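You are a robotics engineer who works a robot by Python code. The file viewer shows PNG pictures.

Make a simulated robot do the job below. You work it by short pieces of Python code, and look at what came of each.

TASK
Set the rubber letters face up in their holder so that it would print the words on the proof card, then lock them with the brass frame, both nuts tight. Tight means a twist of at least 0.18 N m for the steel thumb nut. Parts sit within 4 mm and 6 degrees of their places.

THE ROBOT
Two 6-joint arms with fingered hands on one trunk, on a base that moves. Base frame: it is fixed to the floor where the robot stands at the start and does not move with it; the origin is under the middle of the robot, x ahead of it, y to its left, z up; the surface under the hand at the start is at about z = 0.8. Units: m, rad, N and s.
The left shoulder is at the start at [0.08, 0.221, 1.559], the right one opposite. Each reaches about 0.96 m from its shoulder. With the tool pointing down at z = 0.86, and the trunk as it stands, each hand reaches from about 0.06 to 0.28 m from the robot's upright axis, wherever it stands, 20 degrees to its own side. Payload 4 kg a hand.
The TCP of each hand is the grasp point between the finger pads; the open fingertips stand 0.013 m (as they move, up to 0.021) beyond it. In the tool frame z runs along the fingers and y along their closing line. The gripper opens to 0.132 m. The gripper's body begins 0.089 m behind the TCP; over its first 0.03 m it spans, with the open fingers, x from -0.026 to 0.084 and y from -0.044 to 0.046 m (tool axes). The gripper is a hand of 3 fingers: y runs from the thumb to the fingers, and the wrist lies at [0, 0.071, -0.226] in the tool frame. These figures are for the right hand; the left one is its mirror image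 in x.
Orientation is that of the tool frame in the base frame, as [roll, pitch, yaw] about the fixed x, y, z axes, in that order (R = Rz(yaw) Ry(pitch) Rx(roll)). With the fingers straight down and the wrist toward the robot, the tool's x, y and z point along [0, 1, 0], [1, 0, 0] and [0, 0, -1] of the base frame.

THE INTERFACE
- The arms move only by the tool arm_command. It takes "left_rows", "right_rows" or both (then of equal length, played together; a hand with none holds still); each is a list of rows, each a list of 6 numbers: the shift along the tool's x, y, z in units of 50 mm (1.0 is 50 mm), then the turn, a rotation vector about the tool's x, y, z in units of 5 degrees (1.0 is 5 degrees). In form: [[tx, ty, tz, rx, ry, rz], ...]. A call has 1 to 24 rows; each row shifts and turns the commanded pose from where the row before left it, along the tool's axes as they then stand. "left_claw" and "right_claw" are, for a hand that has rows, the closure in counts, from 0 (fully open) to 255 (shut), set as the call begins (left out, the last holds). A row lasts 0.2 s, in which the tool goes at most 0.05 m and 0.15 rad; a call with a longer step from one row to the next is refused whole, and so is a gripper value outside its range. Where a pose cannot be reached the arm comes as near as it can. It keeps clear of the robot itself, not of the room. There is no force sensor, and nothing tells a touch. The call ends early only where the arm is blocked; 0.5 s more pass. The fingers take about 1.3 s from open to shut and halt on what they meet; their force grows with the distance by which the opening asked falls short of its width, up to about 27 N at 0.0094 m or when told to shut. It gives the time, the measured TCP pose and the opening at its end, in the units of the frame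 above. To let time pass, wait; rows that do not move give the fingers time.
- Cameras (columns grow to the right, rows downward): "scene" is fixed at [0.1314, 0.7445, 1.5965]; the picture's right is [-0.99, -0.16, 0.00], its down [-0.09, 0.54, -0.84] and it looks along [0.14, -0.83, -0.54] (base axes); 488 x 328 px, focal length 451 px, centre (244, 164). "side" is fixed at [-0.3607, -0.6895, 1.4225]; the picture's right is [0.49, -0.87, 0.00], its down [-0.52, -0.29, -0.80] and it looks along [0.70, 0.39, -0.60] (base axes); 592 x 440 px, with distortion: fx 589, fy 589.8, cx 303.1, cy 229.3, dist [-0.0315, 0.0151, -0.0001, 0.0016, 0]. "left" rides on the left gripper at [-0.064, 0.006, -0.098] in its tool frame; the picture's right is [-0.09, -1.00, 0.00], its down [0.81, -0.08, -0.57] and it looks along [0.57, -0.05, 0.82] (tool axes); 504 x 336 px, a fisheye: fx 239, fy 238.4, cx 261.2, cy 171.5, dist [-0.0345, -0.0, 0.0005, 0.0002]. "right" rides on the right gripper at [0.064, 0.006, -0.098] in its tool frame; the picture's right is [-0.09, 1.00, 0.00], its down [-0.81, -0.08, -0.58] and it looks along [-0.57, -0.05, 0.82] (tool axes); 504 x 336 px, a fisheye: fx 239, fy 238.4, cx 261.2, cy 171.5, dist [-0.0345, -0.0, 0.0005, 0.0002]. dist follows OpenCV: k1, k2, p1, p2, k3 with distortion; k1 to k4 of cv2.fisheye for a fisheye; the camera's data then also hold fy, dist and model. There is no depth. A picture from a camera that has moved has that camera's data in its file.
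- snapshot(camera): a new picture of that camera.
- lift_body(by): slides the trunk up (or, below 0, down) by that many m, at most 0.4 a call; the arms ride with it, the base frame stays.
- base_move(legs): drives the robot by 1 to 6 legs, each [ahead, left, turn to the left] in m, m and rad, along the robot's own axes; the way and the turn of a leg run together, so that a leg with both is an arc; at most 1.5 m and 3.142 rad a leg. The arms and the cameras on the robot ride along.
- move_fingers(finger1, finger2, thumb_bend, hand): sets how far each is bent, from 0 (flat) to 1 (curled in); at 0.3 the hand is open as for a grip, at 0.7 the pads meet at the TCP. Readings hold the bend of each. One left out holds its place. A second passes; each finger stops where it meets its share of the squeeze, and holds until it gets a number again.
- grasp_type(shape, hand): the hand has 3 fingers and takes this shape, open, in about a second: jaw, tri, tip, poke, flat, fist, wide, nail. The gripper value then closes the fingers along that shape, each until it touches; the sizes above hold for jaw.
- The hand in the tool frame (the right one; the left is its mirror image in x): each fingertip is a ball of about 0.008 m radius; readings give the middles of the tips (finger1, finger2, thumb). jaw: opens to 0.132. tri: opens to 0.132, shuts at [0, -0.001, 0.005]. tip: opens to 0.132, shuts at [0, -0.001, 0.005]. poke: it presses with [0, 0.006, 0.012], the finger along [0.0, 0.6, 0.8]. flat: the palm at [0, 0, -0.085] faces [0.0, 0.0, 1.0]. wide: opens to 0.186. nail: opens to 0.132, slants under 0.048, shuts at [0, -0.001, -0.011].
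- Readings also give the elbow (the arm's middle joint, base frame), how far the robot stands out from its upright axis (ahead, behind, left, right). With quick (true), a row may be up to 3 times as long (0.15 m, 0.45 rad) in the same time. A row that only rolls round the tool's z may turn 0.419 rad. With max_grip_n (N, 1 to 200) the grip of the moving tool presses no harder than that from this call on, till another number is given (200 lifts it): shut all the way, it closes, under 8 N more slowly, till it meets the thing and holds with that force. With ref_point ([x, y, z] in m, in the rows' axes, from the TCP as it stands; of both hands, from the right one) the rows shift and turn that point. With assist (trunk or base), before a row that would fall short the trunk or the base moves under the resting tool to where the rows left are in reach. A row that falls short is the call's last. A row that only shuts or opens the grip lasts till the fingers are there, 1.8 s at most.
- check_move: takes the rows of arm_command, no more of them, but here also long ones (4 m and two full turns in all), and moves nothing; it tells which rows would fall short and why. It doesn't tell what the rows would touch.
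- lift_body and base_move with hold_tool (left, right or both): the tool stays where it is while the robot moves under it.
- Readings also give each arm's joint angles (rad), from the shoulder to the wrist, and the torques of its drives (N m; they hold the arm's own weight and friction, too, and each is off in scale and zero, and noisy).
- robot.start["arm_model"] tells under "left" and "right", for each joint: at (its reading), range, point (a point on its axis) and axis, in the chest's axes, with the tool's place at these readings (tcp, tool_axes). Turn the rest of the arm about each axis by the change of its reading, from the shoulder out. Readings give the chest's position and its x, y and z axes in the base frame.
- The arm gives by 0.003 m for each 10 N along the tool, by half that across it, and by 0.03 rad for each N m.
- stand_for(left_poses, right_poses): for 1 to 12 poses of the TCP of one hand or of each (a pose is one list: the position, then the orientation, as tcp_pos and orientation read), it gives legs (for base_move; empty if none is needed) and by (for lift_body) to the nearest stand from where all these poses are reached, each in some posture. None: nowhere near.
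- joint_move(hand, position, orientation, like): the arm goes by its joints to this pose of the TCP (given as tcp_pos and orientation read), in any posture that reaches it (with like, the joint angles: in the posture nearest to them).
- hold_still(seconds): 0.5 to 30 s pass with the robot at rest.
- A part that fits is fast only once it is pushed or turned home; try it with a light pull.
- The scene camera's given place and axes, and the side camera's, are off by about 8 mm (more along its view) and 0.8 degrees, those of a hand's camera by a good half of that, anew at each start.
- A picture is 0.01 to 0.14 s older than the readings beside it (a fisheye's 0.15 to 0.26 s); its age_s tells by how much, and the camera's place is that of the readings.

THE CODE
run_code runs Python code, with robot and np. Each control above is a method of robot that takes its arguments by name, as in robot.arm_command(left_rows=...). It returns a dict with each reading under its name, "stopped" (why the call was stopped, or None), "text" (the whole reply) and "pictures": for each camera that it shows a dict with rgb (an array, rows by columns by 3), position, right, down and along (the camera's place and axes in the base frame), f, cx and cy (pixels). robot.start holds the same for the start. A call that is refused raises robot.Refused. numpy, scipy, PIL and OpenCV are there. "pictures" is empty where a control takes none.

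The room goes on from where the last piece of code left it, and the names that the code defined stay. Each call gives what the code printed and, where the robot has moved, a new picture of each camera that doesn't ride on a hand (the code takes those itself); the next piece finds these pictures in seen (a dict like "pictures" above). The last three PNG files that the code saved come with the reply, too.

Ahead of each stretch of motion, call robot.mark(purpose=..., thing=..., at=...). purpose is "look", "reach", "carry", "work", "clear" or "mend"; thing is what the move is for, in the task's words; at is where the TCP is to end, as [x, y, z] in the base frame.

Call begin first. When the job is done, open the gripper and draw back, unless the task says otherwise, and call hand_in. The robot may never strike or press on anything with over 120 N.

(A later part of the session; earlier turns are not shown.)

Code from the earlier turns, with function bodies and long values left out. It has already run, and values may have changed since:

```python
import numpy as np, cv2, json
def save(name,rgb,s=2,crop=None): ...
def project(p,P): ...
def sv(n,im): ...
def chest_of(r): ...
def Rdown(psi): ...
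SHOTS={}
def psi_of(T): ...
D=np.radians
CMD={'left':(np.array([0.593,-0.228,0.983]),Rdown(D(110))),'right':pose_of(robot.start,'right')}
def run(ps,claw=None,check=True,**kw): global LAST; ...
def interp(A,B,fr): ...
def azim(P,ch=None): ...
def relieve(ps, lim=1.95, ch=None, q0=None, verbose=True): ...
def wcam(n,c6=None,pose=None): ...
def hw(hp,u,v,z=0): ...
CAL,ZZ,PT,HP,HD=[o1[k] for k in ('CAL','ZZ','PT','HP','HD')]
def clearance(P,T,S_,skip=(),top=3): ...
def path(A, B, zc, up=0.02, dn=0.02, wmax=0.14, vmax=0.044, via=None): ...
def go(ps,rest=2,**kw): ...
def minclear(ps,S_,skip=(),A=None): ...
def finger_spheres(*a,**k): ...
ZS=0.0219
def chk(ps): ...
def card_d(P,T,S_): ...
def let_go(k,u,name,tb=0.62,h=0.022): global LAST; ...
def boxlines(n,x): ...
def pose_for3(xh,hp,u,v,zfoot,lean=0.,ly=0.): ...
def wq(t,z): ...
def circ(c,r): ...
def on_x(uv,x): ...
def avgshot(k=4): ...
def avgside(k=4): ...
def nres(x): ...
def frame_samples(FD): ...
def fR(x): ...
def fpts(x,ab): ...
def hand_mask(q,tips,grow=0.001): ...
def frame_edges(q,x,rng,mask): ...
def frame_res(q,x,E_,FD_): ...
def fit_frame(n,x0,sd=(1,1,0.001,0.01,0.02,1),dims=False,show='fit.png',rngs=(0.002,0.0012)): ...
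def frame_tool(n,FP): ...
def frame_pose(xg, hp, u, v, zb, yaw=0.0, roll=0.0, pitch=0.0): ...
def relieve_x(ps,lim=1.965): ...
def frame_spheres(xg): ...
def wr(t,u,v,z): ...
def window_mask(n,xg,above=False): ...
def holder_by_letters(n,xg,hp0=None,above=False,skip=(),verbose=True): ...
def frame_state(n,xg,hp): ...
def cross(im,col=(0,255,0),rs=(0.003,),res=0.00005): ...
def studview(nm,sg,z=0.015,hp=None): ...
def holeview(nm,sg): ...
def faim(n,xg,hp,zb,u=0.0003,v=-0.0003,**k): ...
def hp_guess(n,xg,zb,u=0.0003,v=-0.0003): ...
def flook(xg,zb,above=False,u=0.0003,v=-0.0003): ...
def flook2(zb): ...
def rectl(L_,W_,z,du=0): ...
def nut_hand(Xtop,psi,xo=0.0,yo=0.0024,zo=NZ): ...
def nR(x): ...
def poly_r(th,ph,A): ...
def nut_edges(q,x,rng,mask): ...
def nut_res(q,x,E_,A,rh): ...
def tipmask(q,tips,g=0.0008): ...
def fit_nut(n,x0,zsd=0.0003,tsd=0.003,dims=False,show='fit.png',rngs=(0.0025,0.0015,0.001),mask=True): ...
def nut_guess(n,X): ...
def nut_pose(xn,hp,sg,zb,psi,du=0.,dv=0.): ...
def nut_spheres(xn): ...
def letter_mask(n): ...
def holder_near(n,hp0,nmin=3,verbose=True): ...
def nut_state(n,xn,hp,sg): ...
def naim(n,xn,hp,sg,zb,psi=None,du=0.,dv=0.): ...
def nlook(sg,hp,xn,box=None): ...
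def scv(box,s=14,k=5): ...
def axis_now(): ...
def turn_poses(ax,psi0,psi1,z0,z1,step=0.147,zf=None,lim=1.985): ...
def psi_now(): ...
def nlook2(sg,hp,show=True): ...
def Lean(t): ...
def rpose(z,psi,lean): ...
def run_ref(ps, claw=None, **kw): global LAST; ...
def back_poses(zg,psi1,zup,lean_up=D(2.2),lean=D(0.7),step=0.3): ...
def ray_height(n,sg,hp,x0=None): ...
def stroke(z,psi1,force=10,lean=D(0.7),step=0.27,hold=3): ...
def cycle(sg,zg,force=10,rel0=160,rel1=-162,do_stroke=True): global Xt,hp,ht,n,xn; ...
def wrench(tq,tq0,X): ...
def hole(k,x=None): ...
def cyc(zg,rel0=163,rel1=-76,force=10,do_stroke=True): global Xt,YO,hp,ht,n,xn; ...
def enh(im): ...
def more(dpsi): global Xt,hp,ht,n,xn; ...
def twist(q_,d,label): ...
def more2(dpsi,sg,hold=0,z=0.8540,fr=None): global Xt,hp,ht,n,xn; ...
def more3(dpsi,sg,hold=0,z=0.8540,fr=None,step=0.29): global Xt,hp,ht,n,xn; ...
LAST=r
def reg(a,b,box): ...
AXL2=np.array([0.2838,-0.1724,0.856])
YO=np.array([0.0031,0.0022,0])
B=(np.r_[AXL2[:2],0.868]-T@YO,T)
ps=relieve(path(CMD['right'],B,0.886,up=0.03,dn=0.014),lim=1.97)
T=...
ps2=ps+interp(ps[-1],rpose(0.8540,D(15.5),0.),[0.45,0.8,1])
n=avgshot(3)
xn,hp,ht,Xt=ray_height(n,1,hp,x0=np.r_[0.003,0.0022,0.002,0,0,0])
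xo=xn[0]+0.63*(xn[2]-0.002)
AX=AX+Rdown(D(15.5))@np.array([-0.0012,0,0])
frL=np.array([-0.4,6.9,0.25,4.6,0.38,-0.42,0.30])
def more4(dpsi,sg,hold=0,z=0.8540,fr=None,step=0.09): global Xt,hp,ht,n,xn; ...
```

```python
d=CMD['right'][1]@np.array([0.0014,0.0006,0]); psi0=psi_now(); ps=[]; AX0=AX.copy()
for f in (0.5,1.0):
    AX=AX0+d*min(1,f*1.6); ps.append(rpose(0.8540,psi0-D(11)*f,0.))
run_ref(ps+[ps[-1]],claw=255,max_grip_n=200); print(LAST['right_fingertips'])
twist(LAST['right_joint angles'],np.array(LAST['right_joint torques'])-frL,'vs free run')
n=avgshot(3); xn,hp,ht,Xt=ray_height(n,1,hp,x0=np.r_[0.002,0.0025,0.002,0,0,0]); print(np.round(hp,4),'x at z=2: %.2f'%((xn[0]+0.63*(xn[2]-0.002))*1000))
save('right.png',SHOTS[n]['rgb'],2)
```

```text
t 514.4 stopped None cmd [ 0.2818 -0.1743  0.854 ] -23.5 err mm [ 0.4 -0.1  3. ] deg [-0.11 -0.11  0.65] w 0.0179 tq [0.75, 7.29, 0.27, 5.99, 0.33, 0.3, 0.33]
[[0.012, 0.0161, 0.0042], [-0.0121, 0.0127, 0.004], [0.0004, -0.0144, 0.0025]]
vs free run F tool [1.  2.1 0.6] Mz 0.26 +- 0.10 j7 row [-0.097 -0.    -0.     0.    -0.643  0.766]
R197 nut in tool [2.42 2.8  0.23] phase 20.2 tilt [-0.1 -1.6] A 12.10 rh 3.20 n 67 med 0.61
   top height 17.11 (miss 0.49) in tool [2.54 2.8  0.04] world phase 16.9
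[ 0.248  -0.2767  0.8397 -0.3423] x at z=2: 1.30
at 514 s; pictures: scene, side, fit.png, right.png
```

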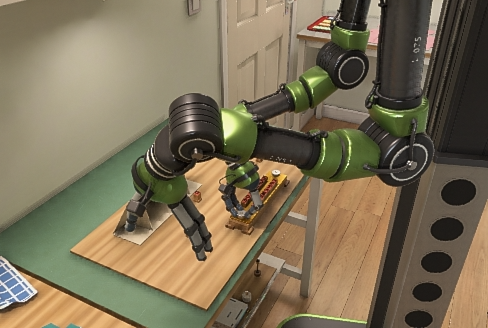

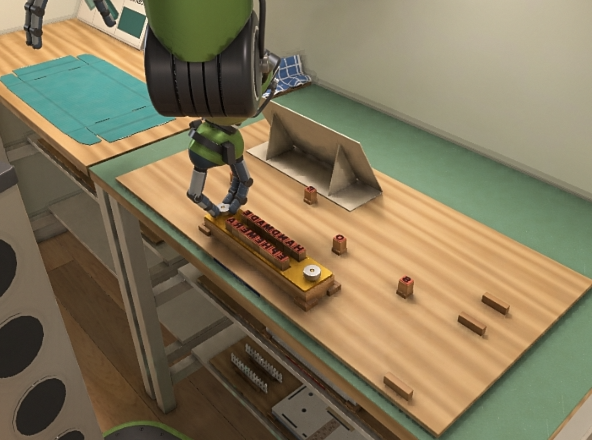

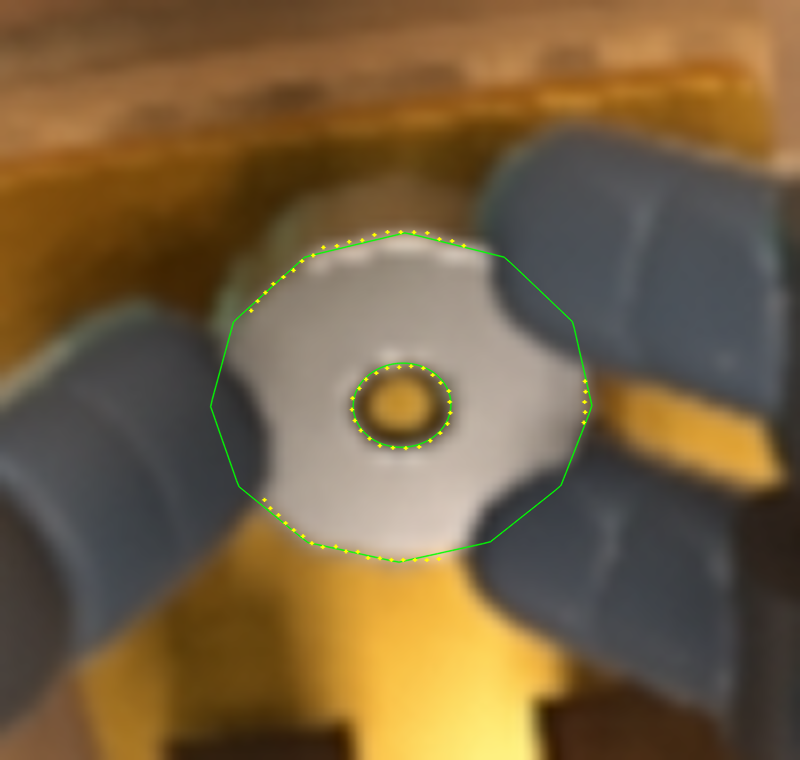

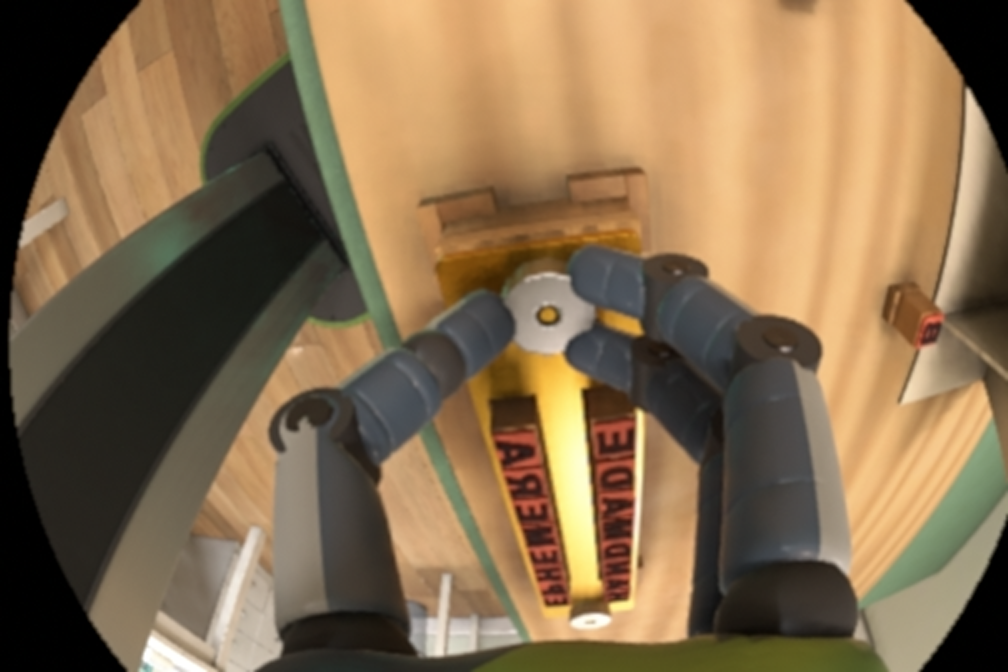

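```python
def tw(dpsi,dx,dy=0.):
    global AX,n,xn,hp,ht,Xt
    d=CMD['right'][1]@np.array([dx,dy,0]); psi0=psi_now(); ps=[]; AX0=AX.copy()
    for f in (0.5,1.0):
        AX=AX0+d*min(1,f*1.6); ps.append(rpose(0.8540,psi0-D(dpsi)*f,0.))
    print(minclear(ps,finger_spheres(0.024,0.025))[:2])
    run_ref(ps+[ps[-1]],claw=255,max_grip_n=200); print(LAST['right_fingertips'])
    twist(LAST['right_joint angles'],np.array(LAST['right_joint torques'])-frL,'vs free run')
    n=avgshot(3); xn,hp,ht,Xt=ray_height(n,1,hp,x0=np.r_[0.002,0.0025,0.002,0,0,0]); print(np.round(hp,4),'x at z=2: %.2f'%((xn[0]+0.63*(xn[2]-0.002))*1000))
    save('right.png',SHOTS[n]['rgb'],2)
frL=np.array([-0.2,6.6,0.4,4.7,0.5,-0.40,0.30])
tw(11,-0.0015,-0.0005)
```

```text
[('holder', 3.0), ('@E1', 7.4)]
t 515.4 stopped None cmd [ 0.2804 -0.1748  0.854 ] -34.5 err mm [2.7 0.7 2.5] deg [-0.19 -0.19  0.94] w 0.0184 tq [0.86, 4.61, 0.23, 4.84, 0.08, -0.42, 0.68]
[[0.012, 0.0161, 0.0042], [-0.012, 0.014, 0.004], [0.0004, -0.0144, 0.0025]]
vs free run F tool [-2.3  1.2  0.4] Mz 0.27 +- 0.10 j7 row [-0.097 -0.    -0.     0.    -0.643  0.766]
R198 nut in tool [ 3.29  2.69 -1.74] phase 17.2 tilt [ 0.1 -1. ] A 12.11 rh 3.11 n 70 med 0.51
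   top height 17.47 (miss 0.24) in tool [ 2.56  2.68 -0.58] world phase 9.2
[ 0.2502 -0.2773  0.8396 -0.3316] x at z=2: 0.94
at 515 s; pictures: scene, side, fit.png, right.png
```

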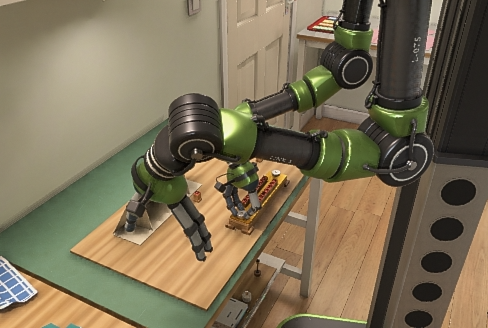

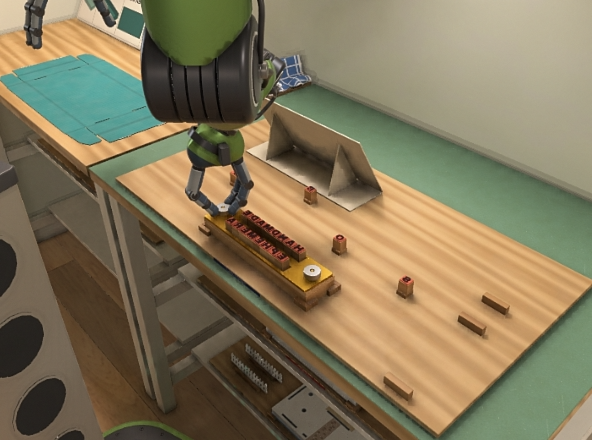

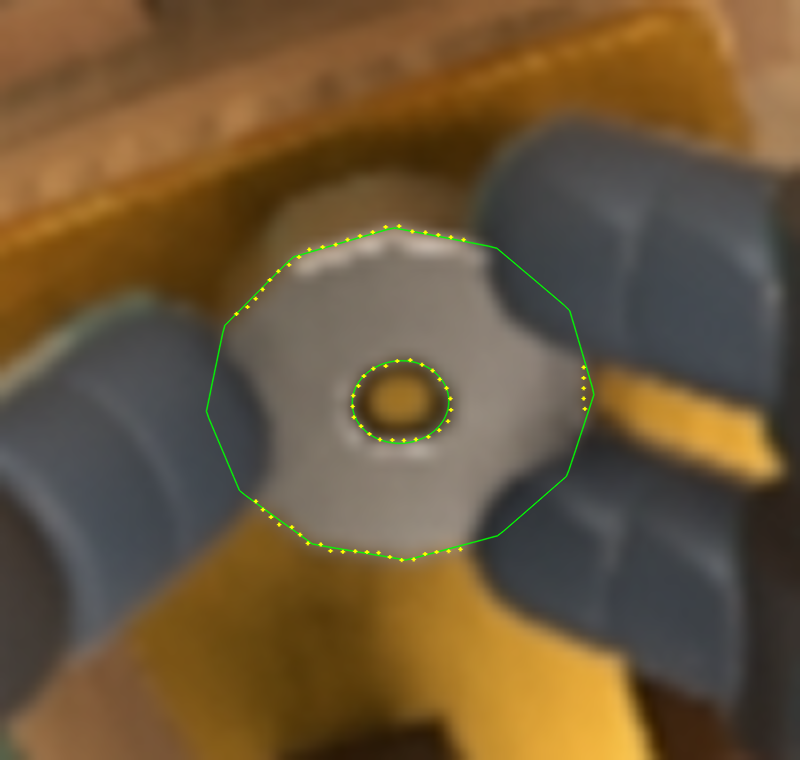

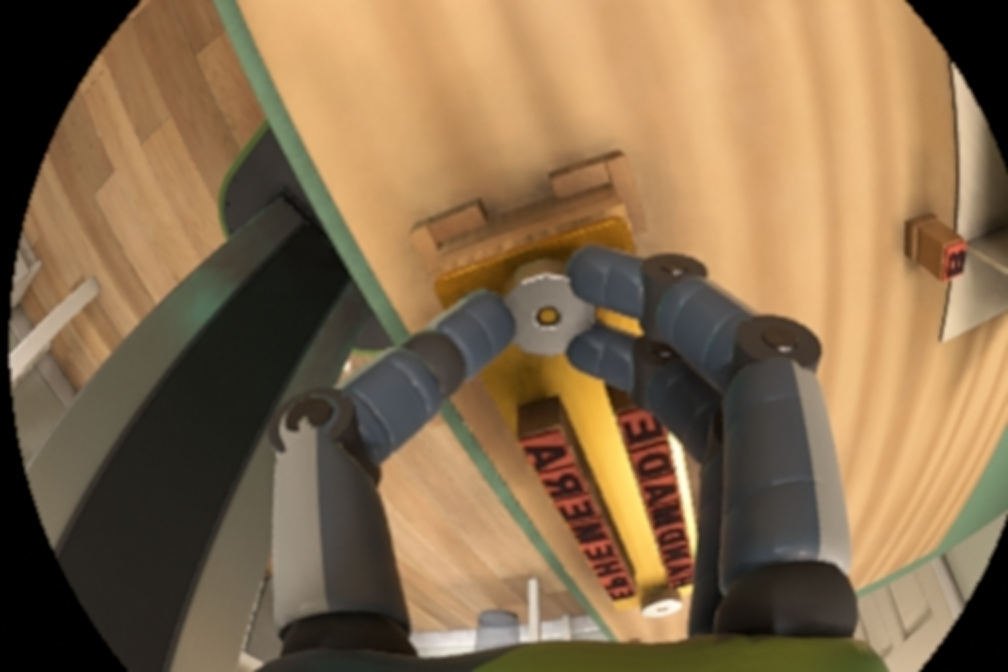

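```python
tw(10,-0.0002,0.)
```

```text
[('holder', 3.0), ('@E1', 3.4)]
t 516.4 stopped None cmd [ 0.2801 -0.1743  0.854 ] -44.5 err mm [2.2 1.5 1.9] deg [-0.3  -0.31  0.85] w 0.0185 tq [0.92, 3.88, 0.02, 4.94, 0.26, -0.28, 0.74]
[[0.0122, 0.0143, 0.0039], [-0.012, 0.014, 0.004], [0.0004, -0.0144, 0.0025]]
vs free run F tool [-2.   0.9  0.9] Mz 0.42 +- 0.10 j7 row [-0.097 -0.    -0.     0.    -0.643  0.766]
R199 nut in tool [ 4.46  2.73 -4.04] phase 17.2 tilt [0.1 0. ] A 12.11 rh 2.97 n 65 med 0.49
   top height 17.03 (miss 0.59) in tool [1.58 2.69 0.5 ] world phase 29.2
[ 0.2477 -0.2766  0.8387 -0.3454] x at z=2: 0.65
at 516 s; pictures: scene, side, fit.png, right.png
```

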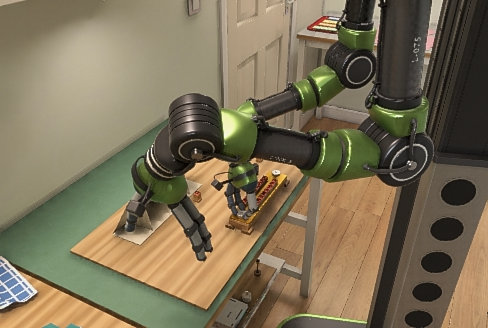

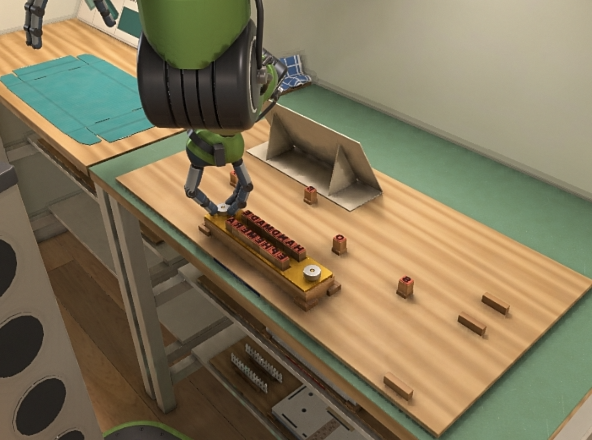

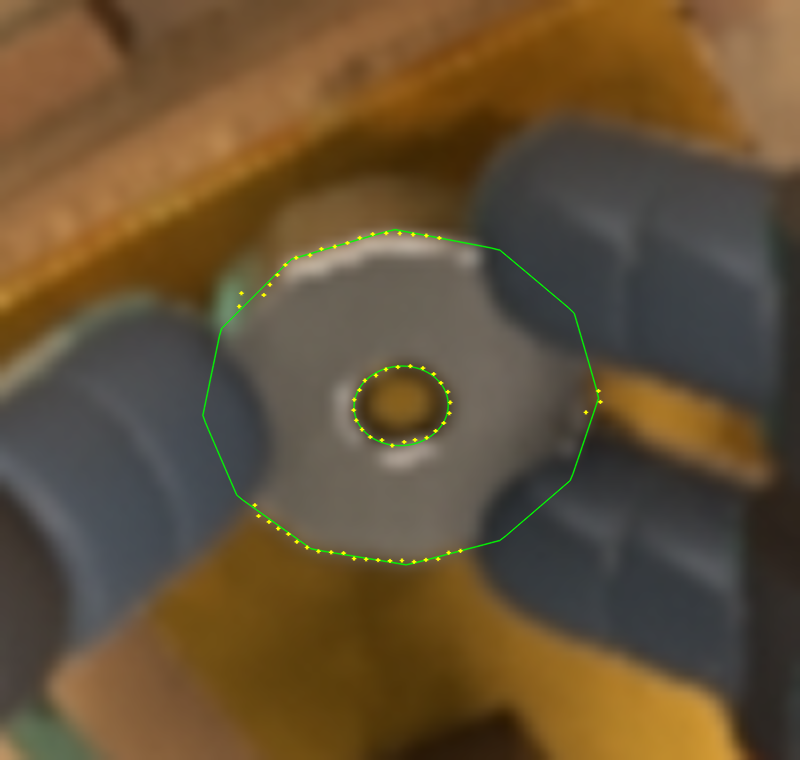

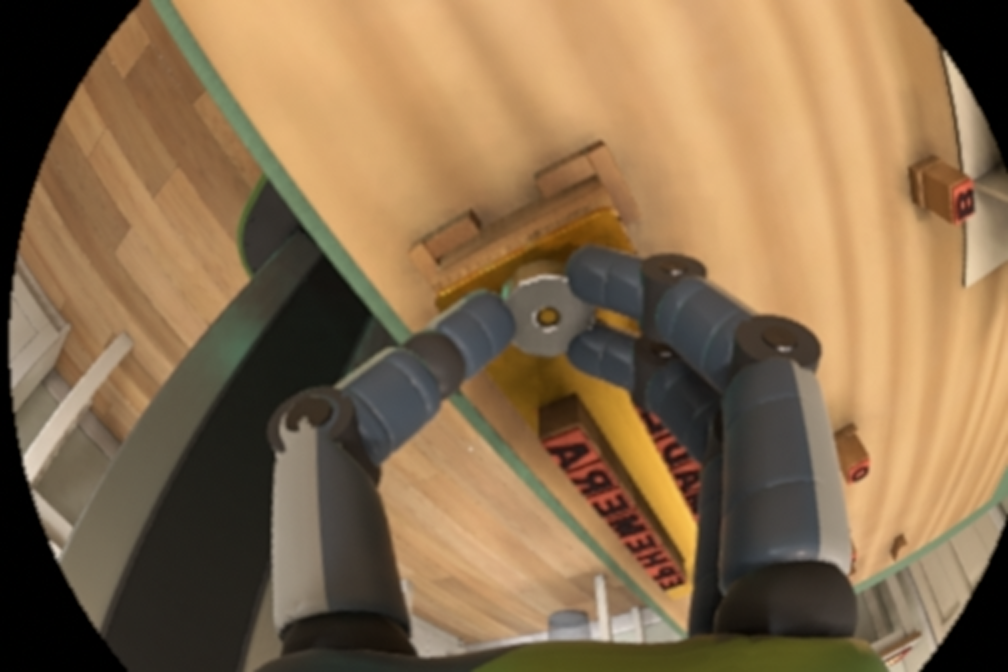

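```python
tq_loadL=list(LAST['right_joint torques']); qL=np.array(LAST['right_joint angles'])
P0,T0=CMD['right']; Pe=np.array([0.285,-0.19,0.99])
robot.mark(purpose='clear',thing='steel thumb nut',at=Pe.tolist())
run_ref([CMD['right']]*2,claw=197); print(LAST['right_fingertips'])
twist(qL,np.array(tq_loadL)-LAST['right_joint torques'],'left, release')
n=avgshot(3); xn,hp,ht,Xt=ray_height(n,1,hp,x0=np.r_[0.003,0.0025,0.002,0,0,0]); print(np.round(hp,4))
save('right.png',SHOTS[n]['rgb'],2)
up=relieve([(P0+[0,0,0.012],T0),(P0+[0,0,0.035],T0)]+interp((P0+[0,0,0.035],T0),(Pe,T0),[0.33,0.66,1]))
print(chk(up))
```

```text
t 517.7 stopped None cmd [ 0.2801 -0.1743  0.854 ] -44.5 err mm [0.7 0.2 1.8] deg [-0.35 -0.11 -0.01] w 0.0297 tq [-0.89, 6.06, -0.12, 4.96, 0.54, -0.15, 0.07]
[[0.0123, 0.0212, 0.0049], [-0.0116, 0.0198, 0.005], [-0.0003, -0.0218, 0.0032]]
left, release F tool [-3.2  1.7 -1.2] Mz 0.56 +- 0.10 j7 row [-0.097 -0.    -0.     0.    -0.643  0.766]
R200 nut in tool [ 6.1   2.6  -3.53] phase 13.2 tilt [ 0.1 -0.4] A 12.10 rh 2.97 n 102 med 0.47
   top height 17.43 (miss 0.45) in tool [ 4.33  2.57 -0.64] world phase 2.3
[ 0.2503 -0.2766  0.8392 -0.3259]
5 rows; lean max 0.0 end 0.0 elbow min 1.42 j6 -1.93..-1.61 |j7| 1.32 err 0.0000
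every row is in reach
at 518 s; pictures: scene, side, fit.png, right.png
```

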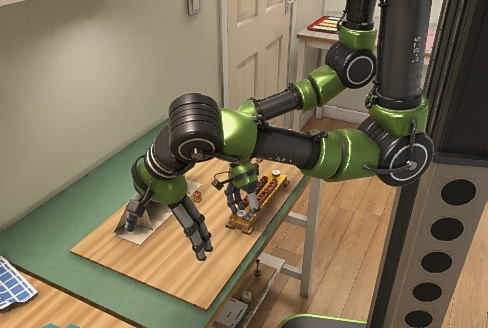

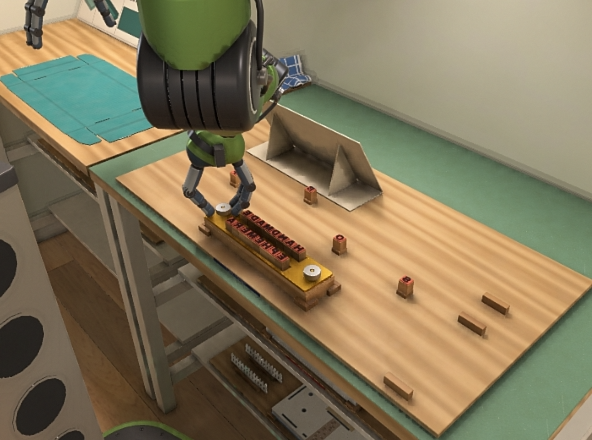

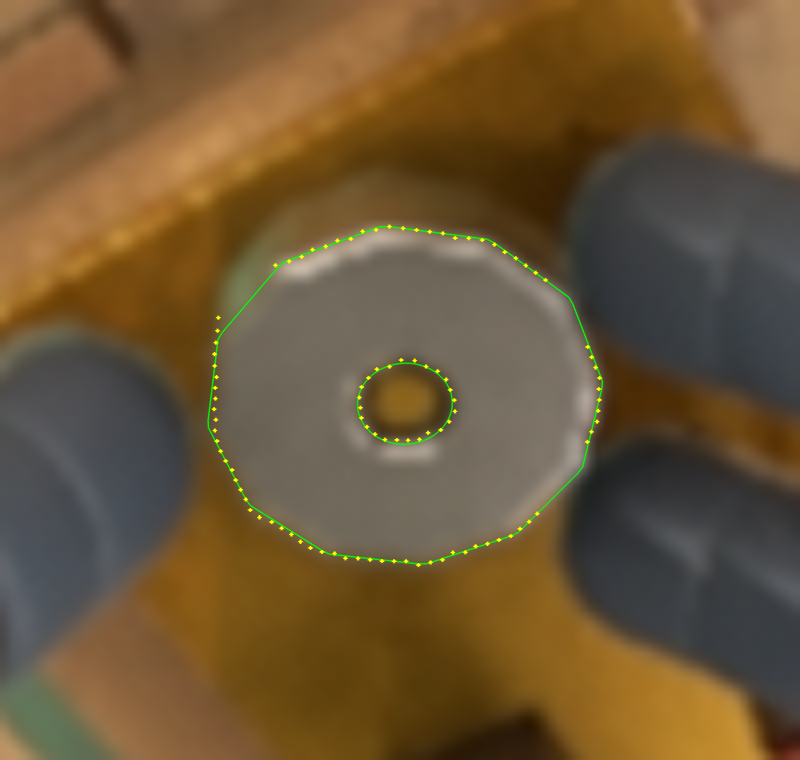

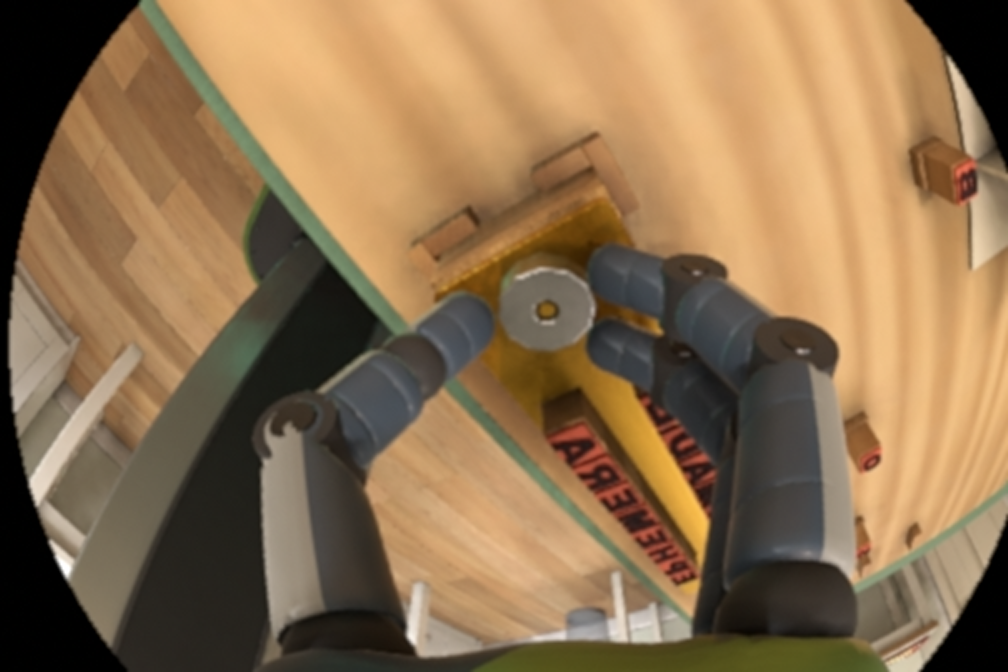

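```python
run(up[:2]+[(P0+[0,0,0.05],T0)])
go(interp(CMD['right'],(Pe,T0),[0.4,0.8,1]),claw=0,rest=3)
n=avgshot(4)
save('right.png',SHOTS[n]['rgb'],2)
```

```text
t 519.3 stopped None cmd [ 0.2801 -0.1743  0.904 ] -44.5 err mm [ 0.6 -0.8  2.7] deg [-0.27 -0.11  0.05] w 0.0297 q [-0.44, -0.12, 0.0, 1.576, 0.648, -1.703, 1.22] trunk 0.001
t 520.8 stopped None cmd [ 0.285 -0.19   0.99 ] -44.5 err mm [ 0.3 -1.6  3.3] deg [-0.06  0.1   0.11] w 0.1303 q [-0.386, -0.15, 0.0, 1.857, 0.682, -1.939, 1.34] trunk 0.001
at 521 s; pictures: scene, side, right.png
```

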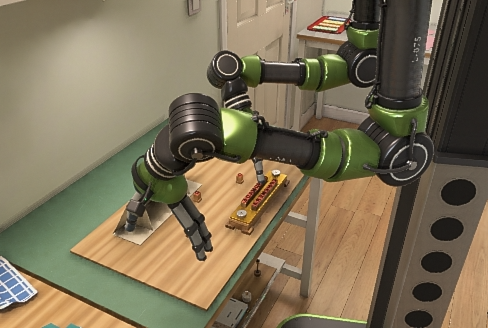

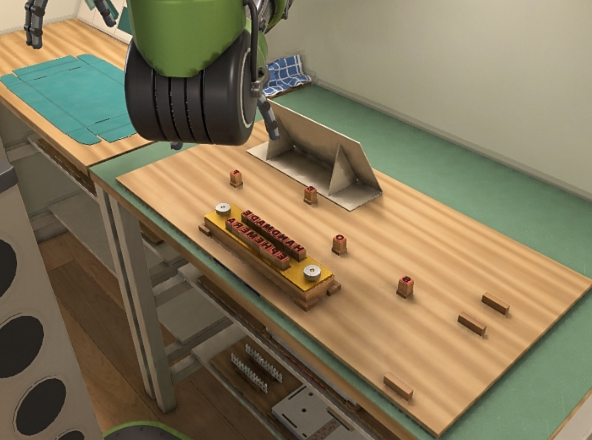

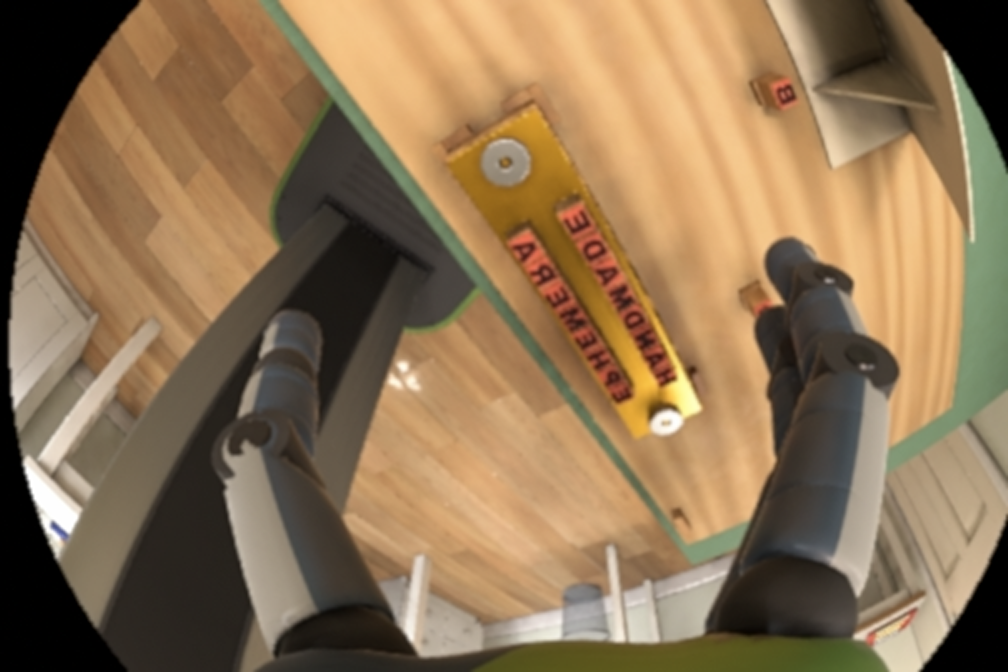

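```python
hp=holder_near(n,HP.copy())
q=wcam(n); s=5.0
us=np.arange(140,-140,-1/s)/1000; vs=np.arange(42,-42,-1/s)/1000; U,V=np.meshgrid(us,vs)
uv=project(q,hw(hp,U.ravel(),V.ravel(),ZS)).astype(np.float32); top=cv2.remap(q['rgb'],uv[:,0].reshape(U.shape),uv[:,1].reshape(U.shape),cv2.INTER_CUBIC)
sv('proof.png',np.vstack([top,top[:,::-1]]))
sd=avgside(6); sv('sidezoom.png',cv2.resize(sd[185:320,185:355],None,fx=6,fy=6,interpolation=cv2.INTER_CUBIC))
print(np.round(hp,4),np.round(HP,4))
```

```text
{'E1': ([-0.1, 0.2], 6), 'A2': ([0.1, -0.1], 6), 'D1': ([0.1, -0.1], 5), 'R': ([-0.1, 0.1], 6), 'A1': ([0.1, 0.1], 6), 'E3': ([-0.1, -0.1], 5), 'M1': ([-0.0, -0.1], 6), 'M2': ([0.1, -0.1], 5)} holder d [-1.4  -0.77 -0.5 ] -0.24
[ 0.249  -0.2785  0.839  -0.3226] [ 0.2502 -0.2774  0.8395 -0.3185]
at 521 s; pictures: proof.png, sidezoom.png
```

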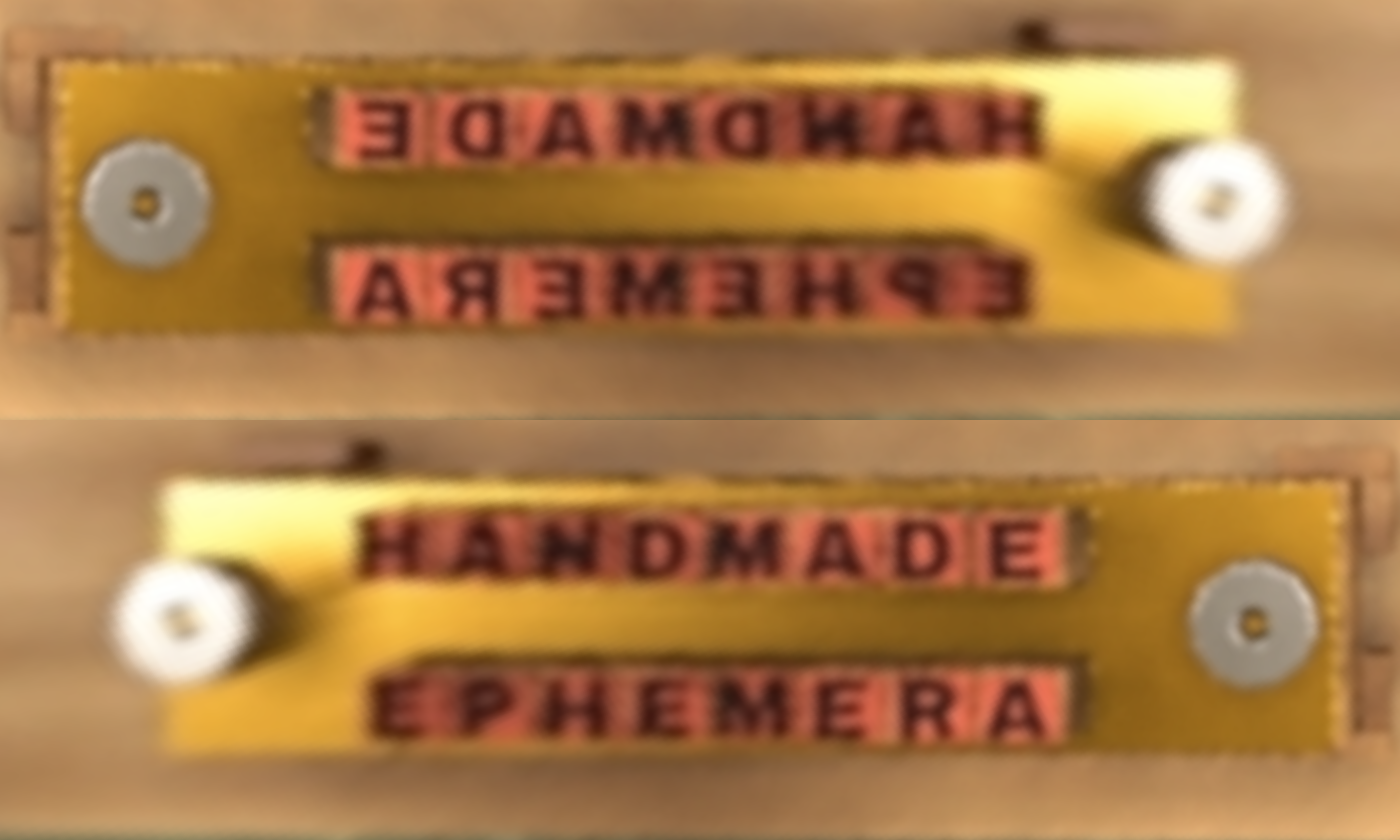

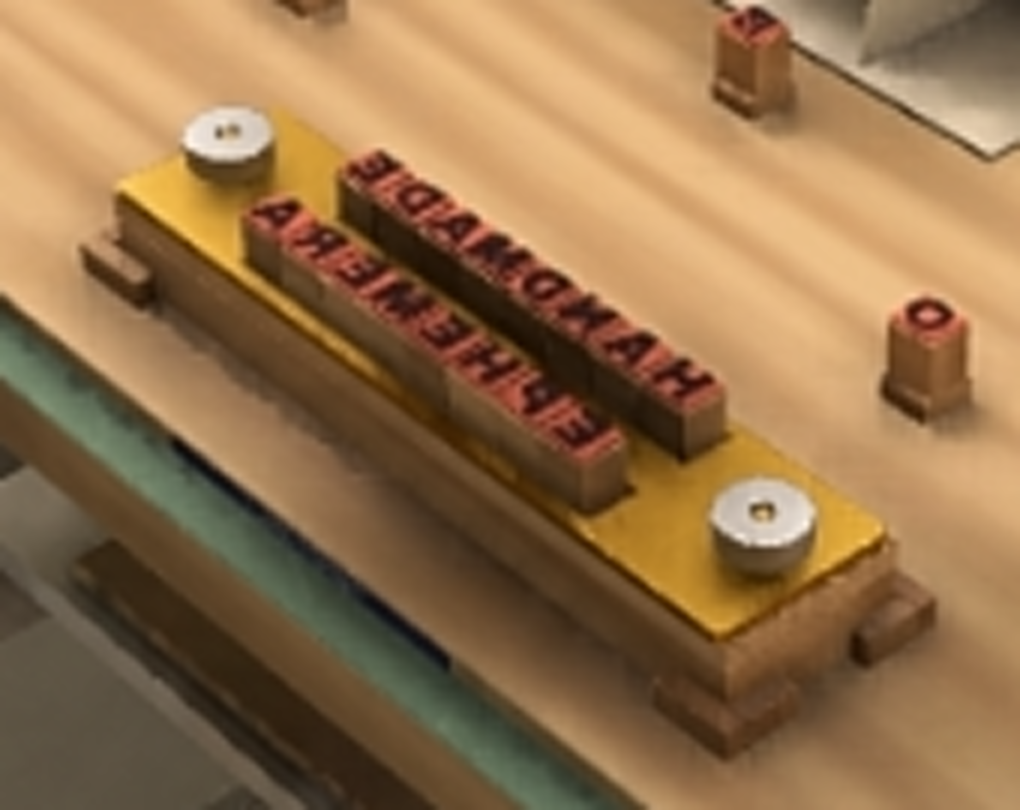

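Request:
hand_in()

```text
Handed in.
```

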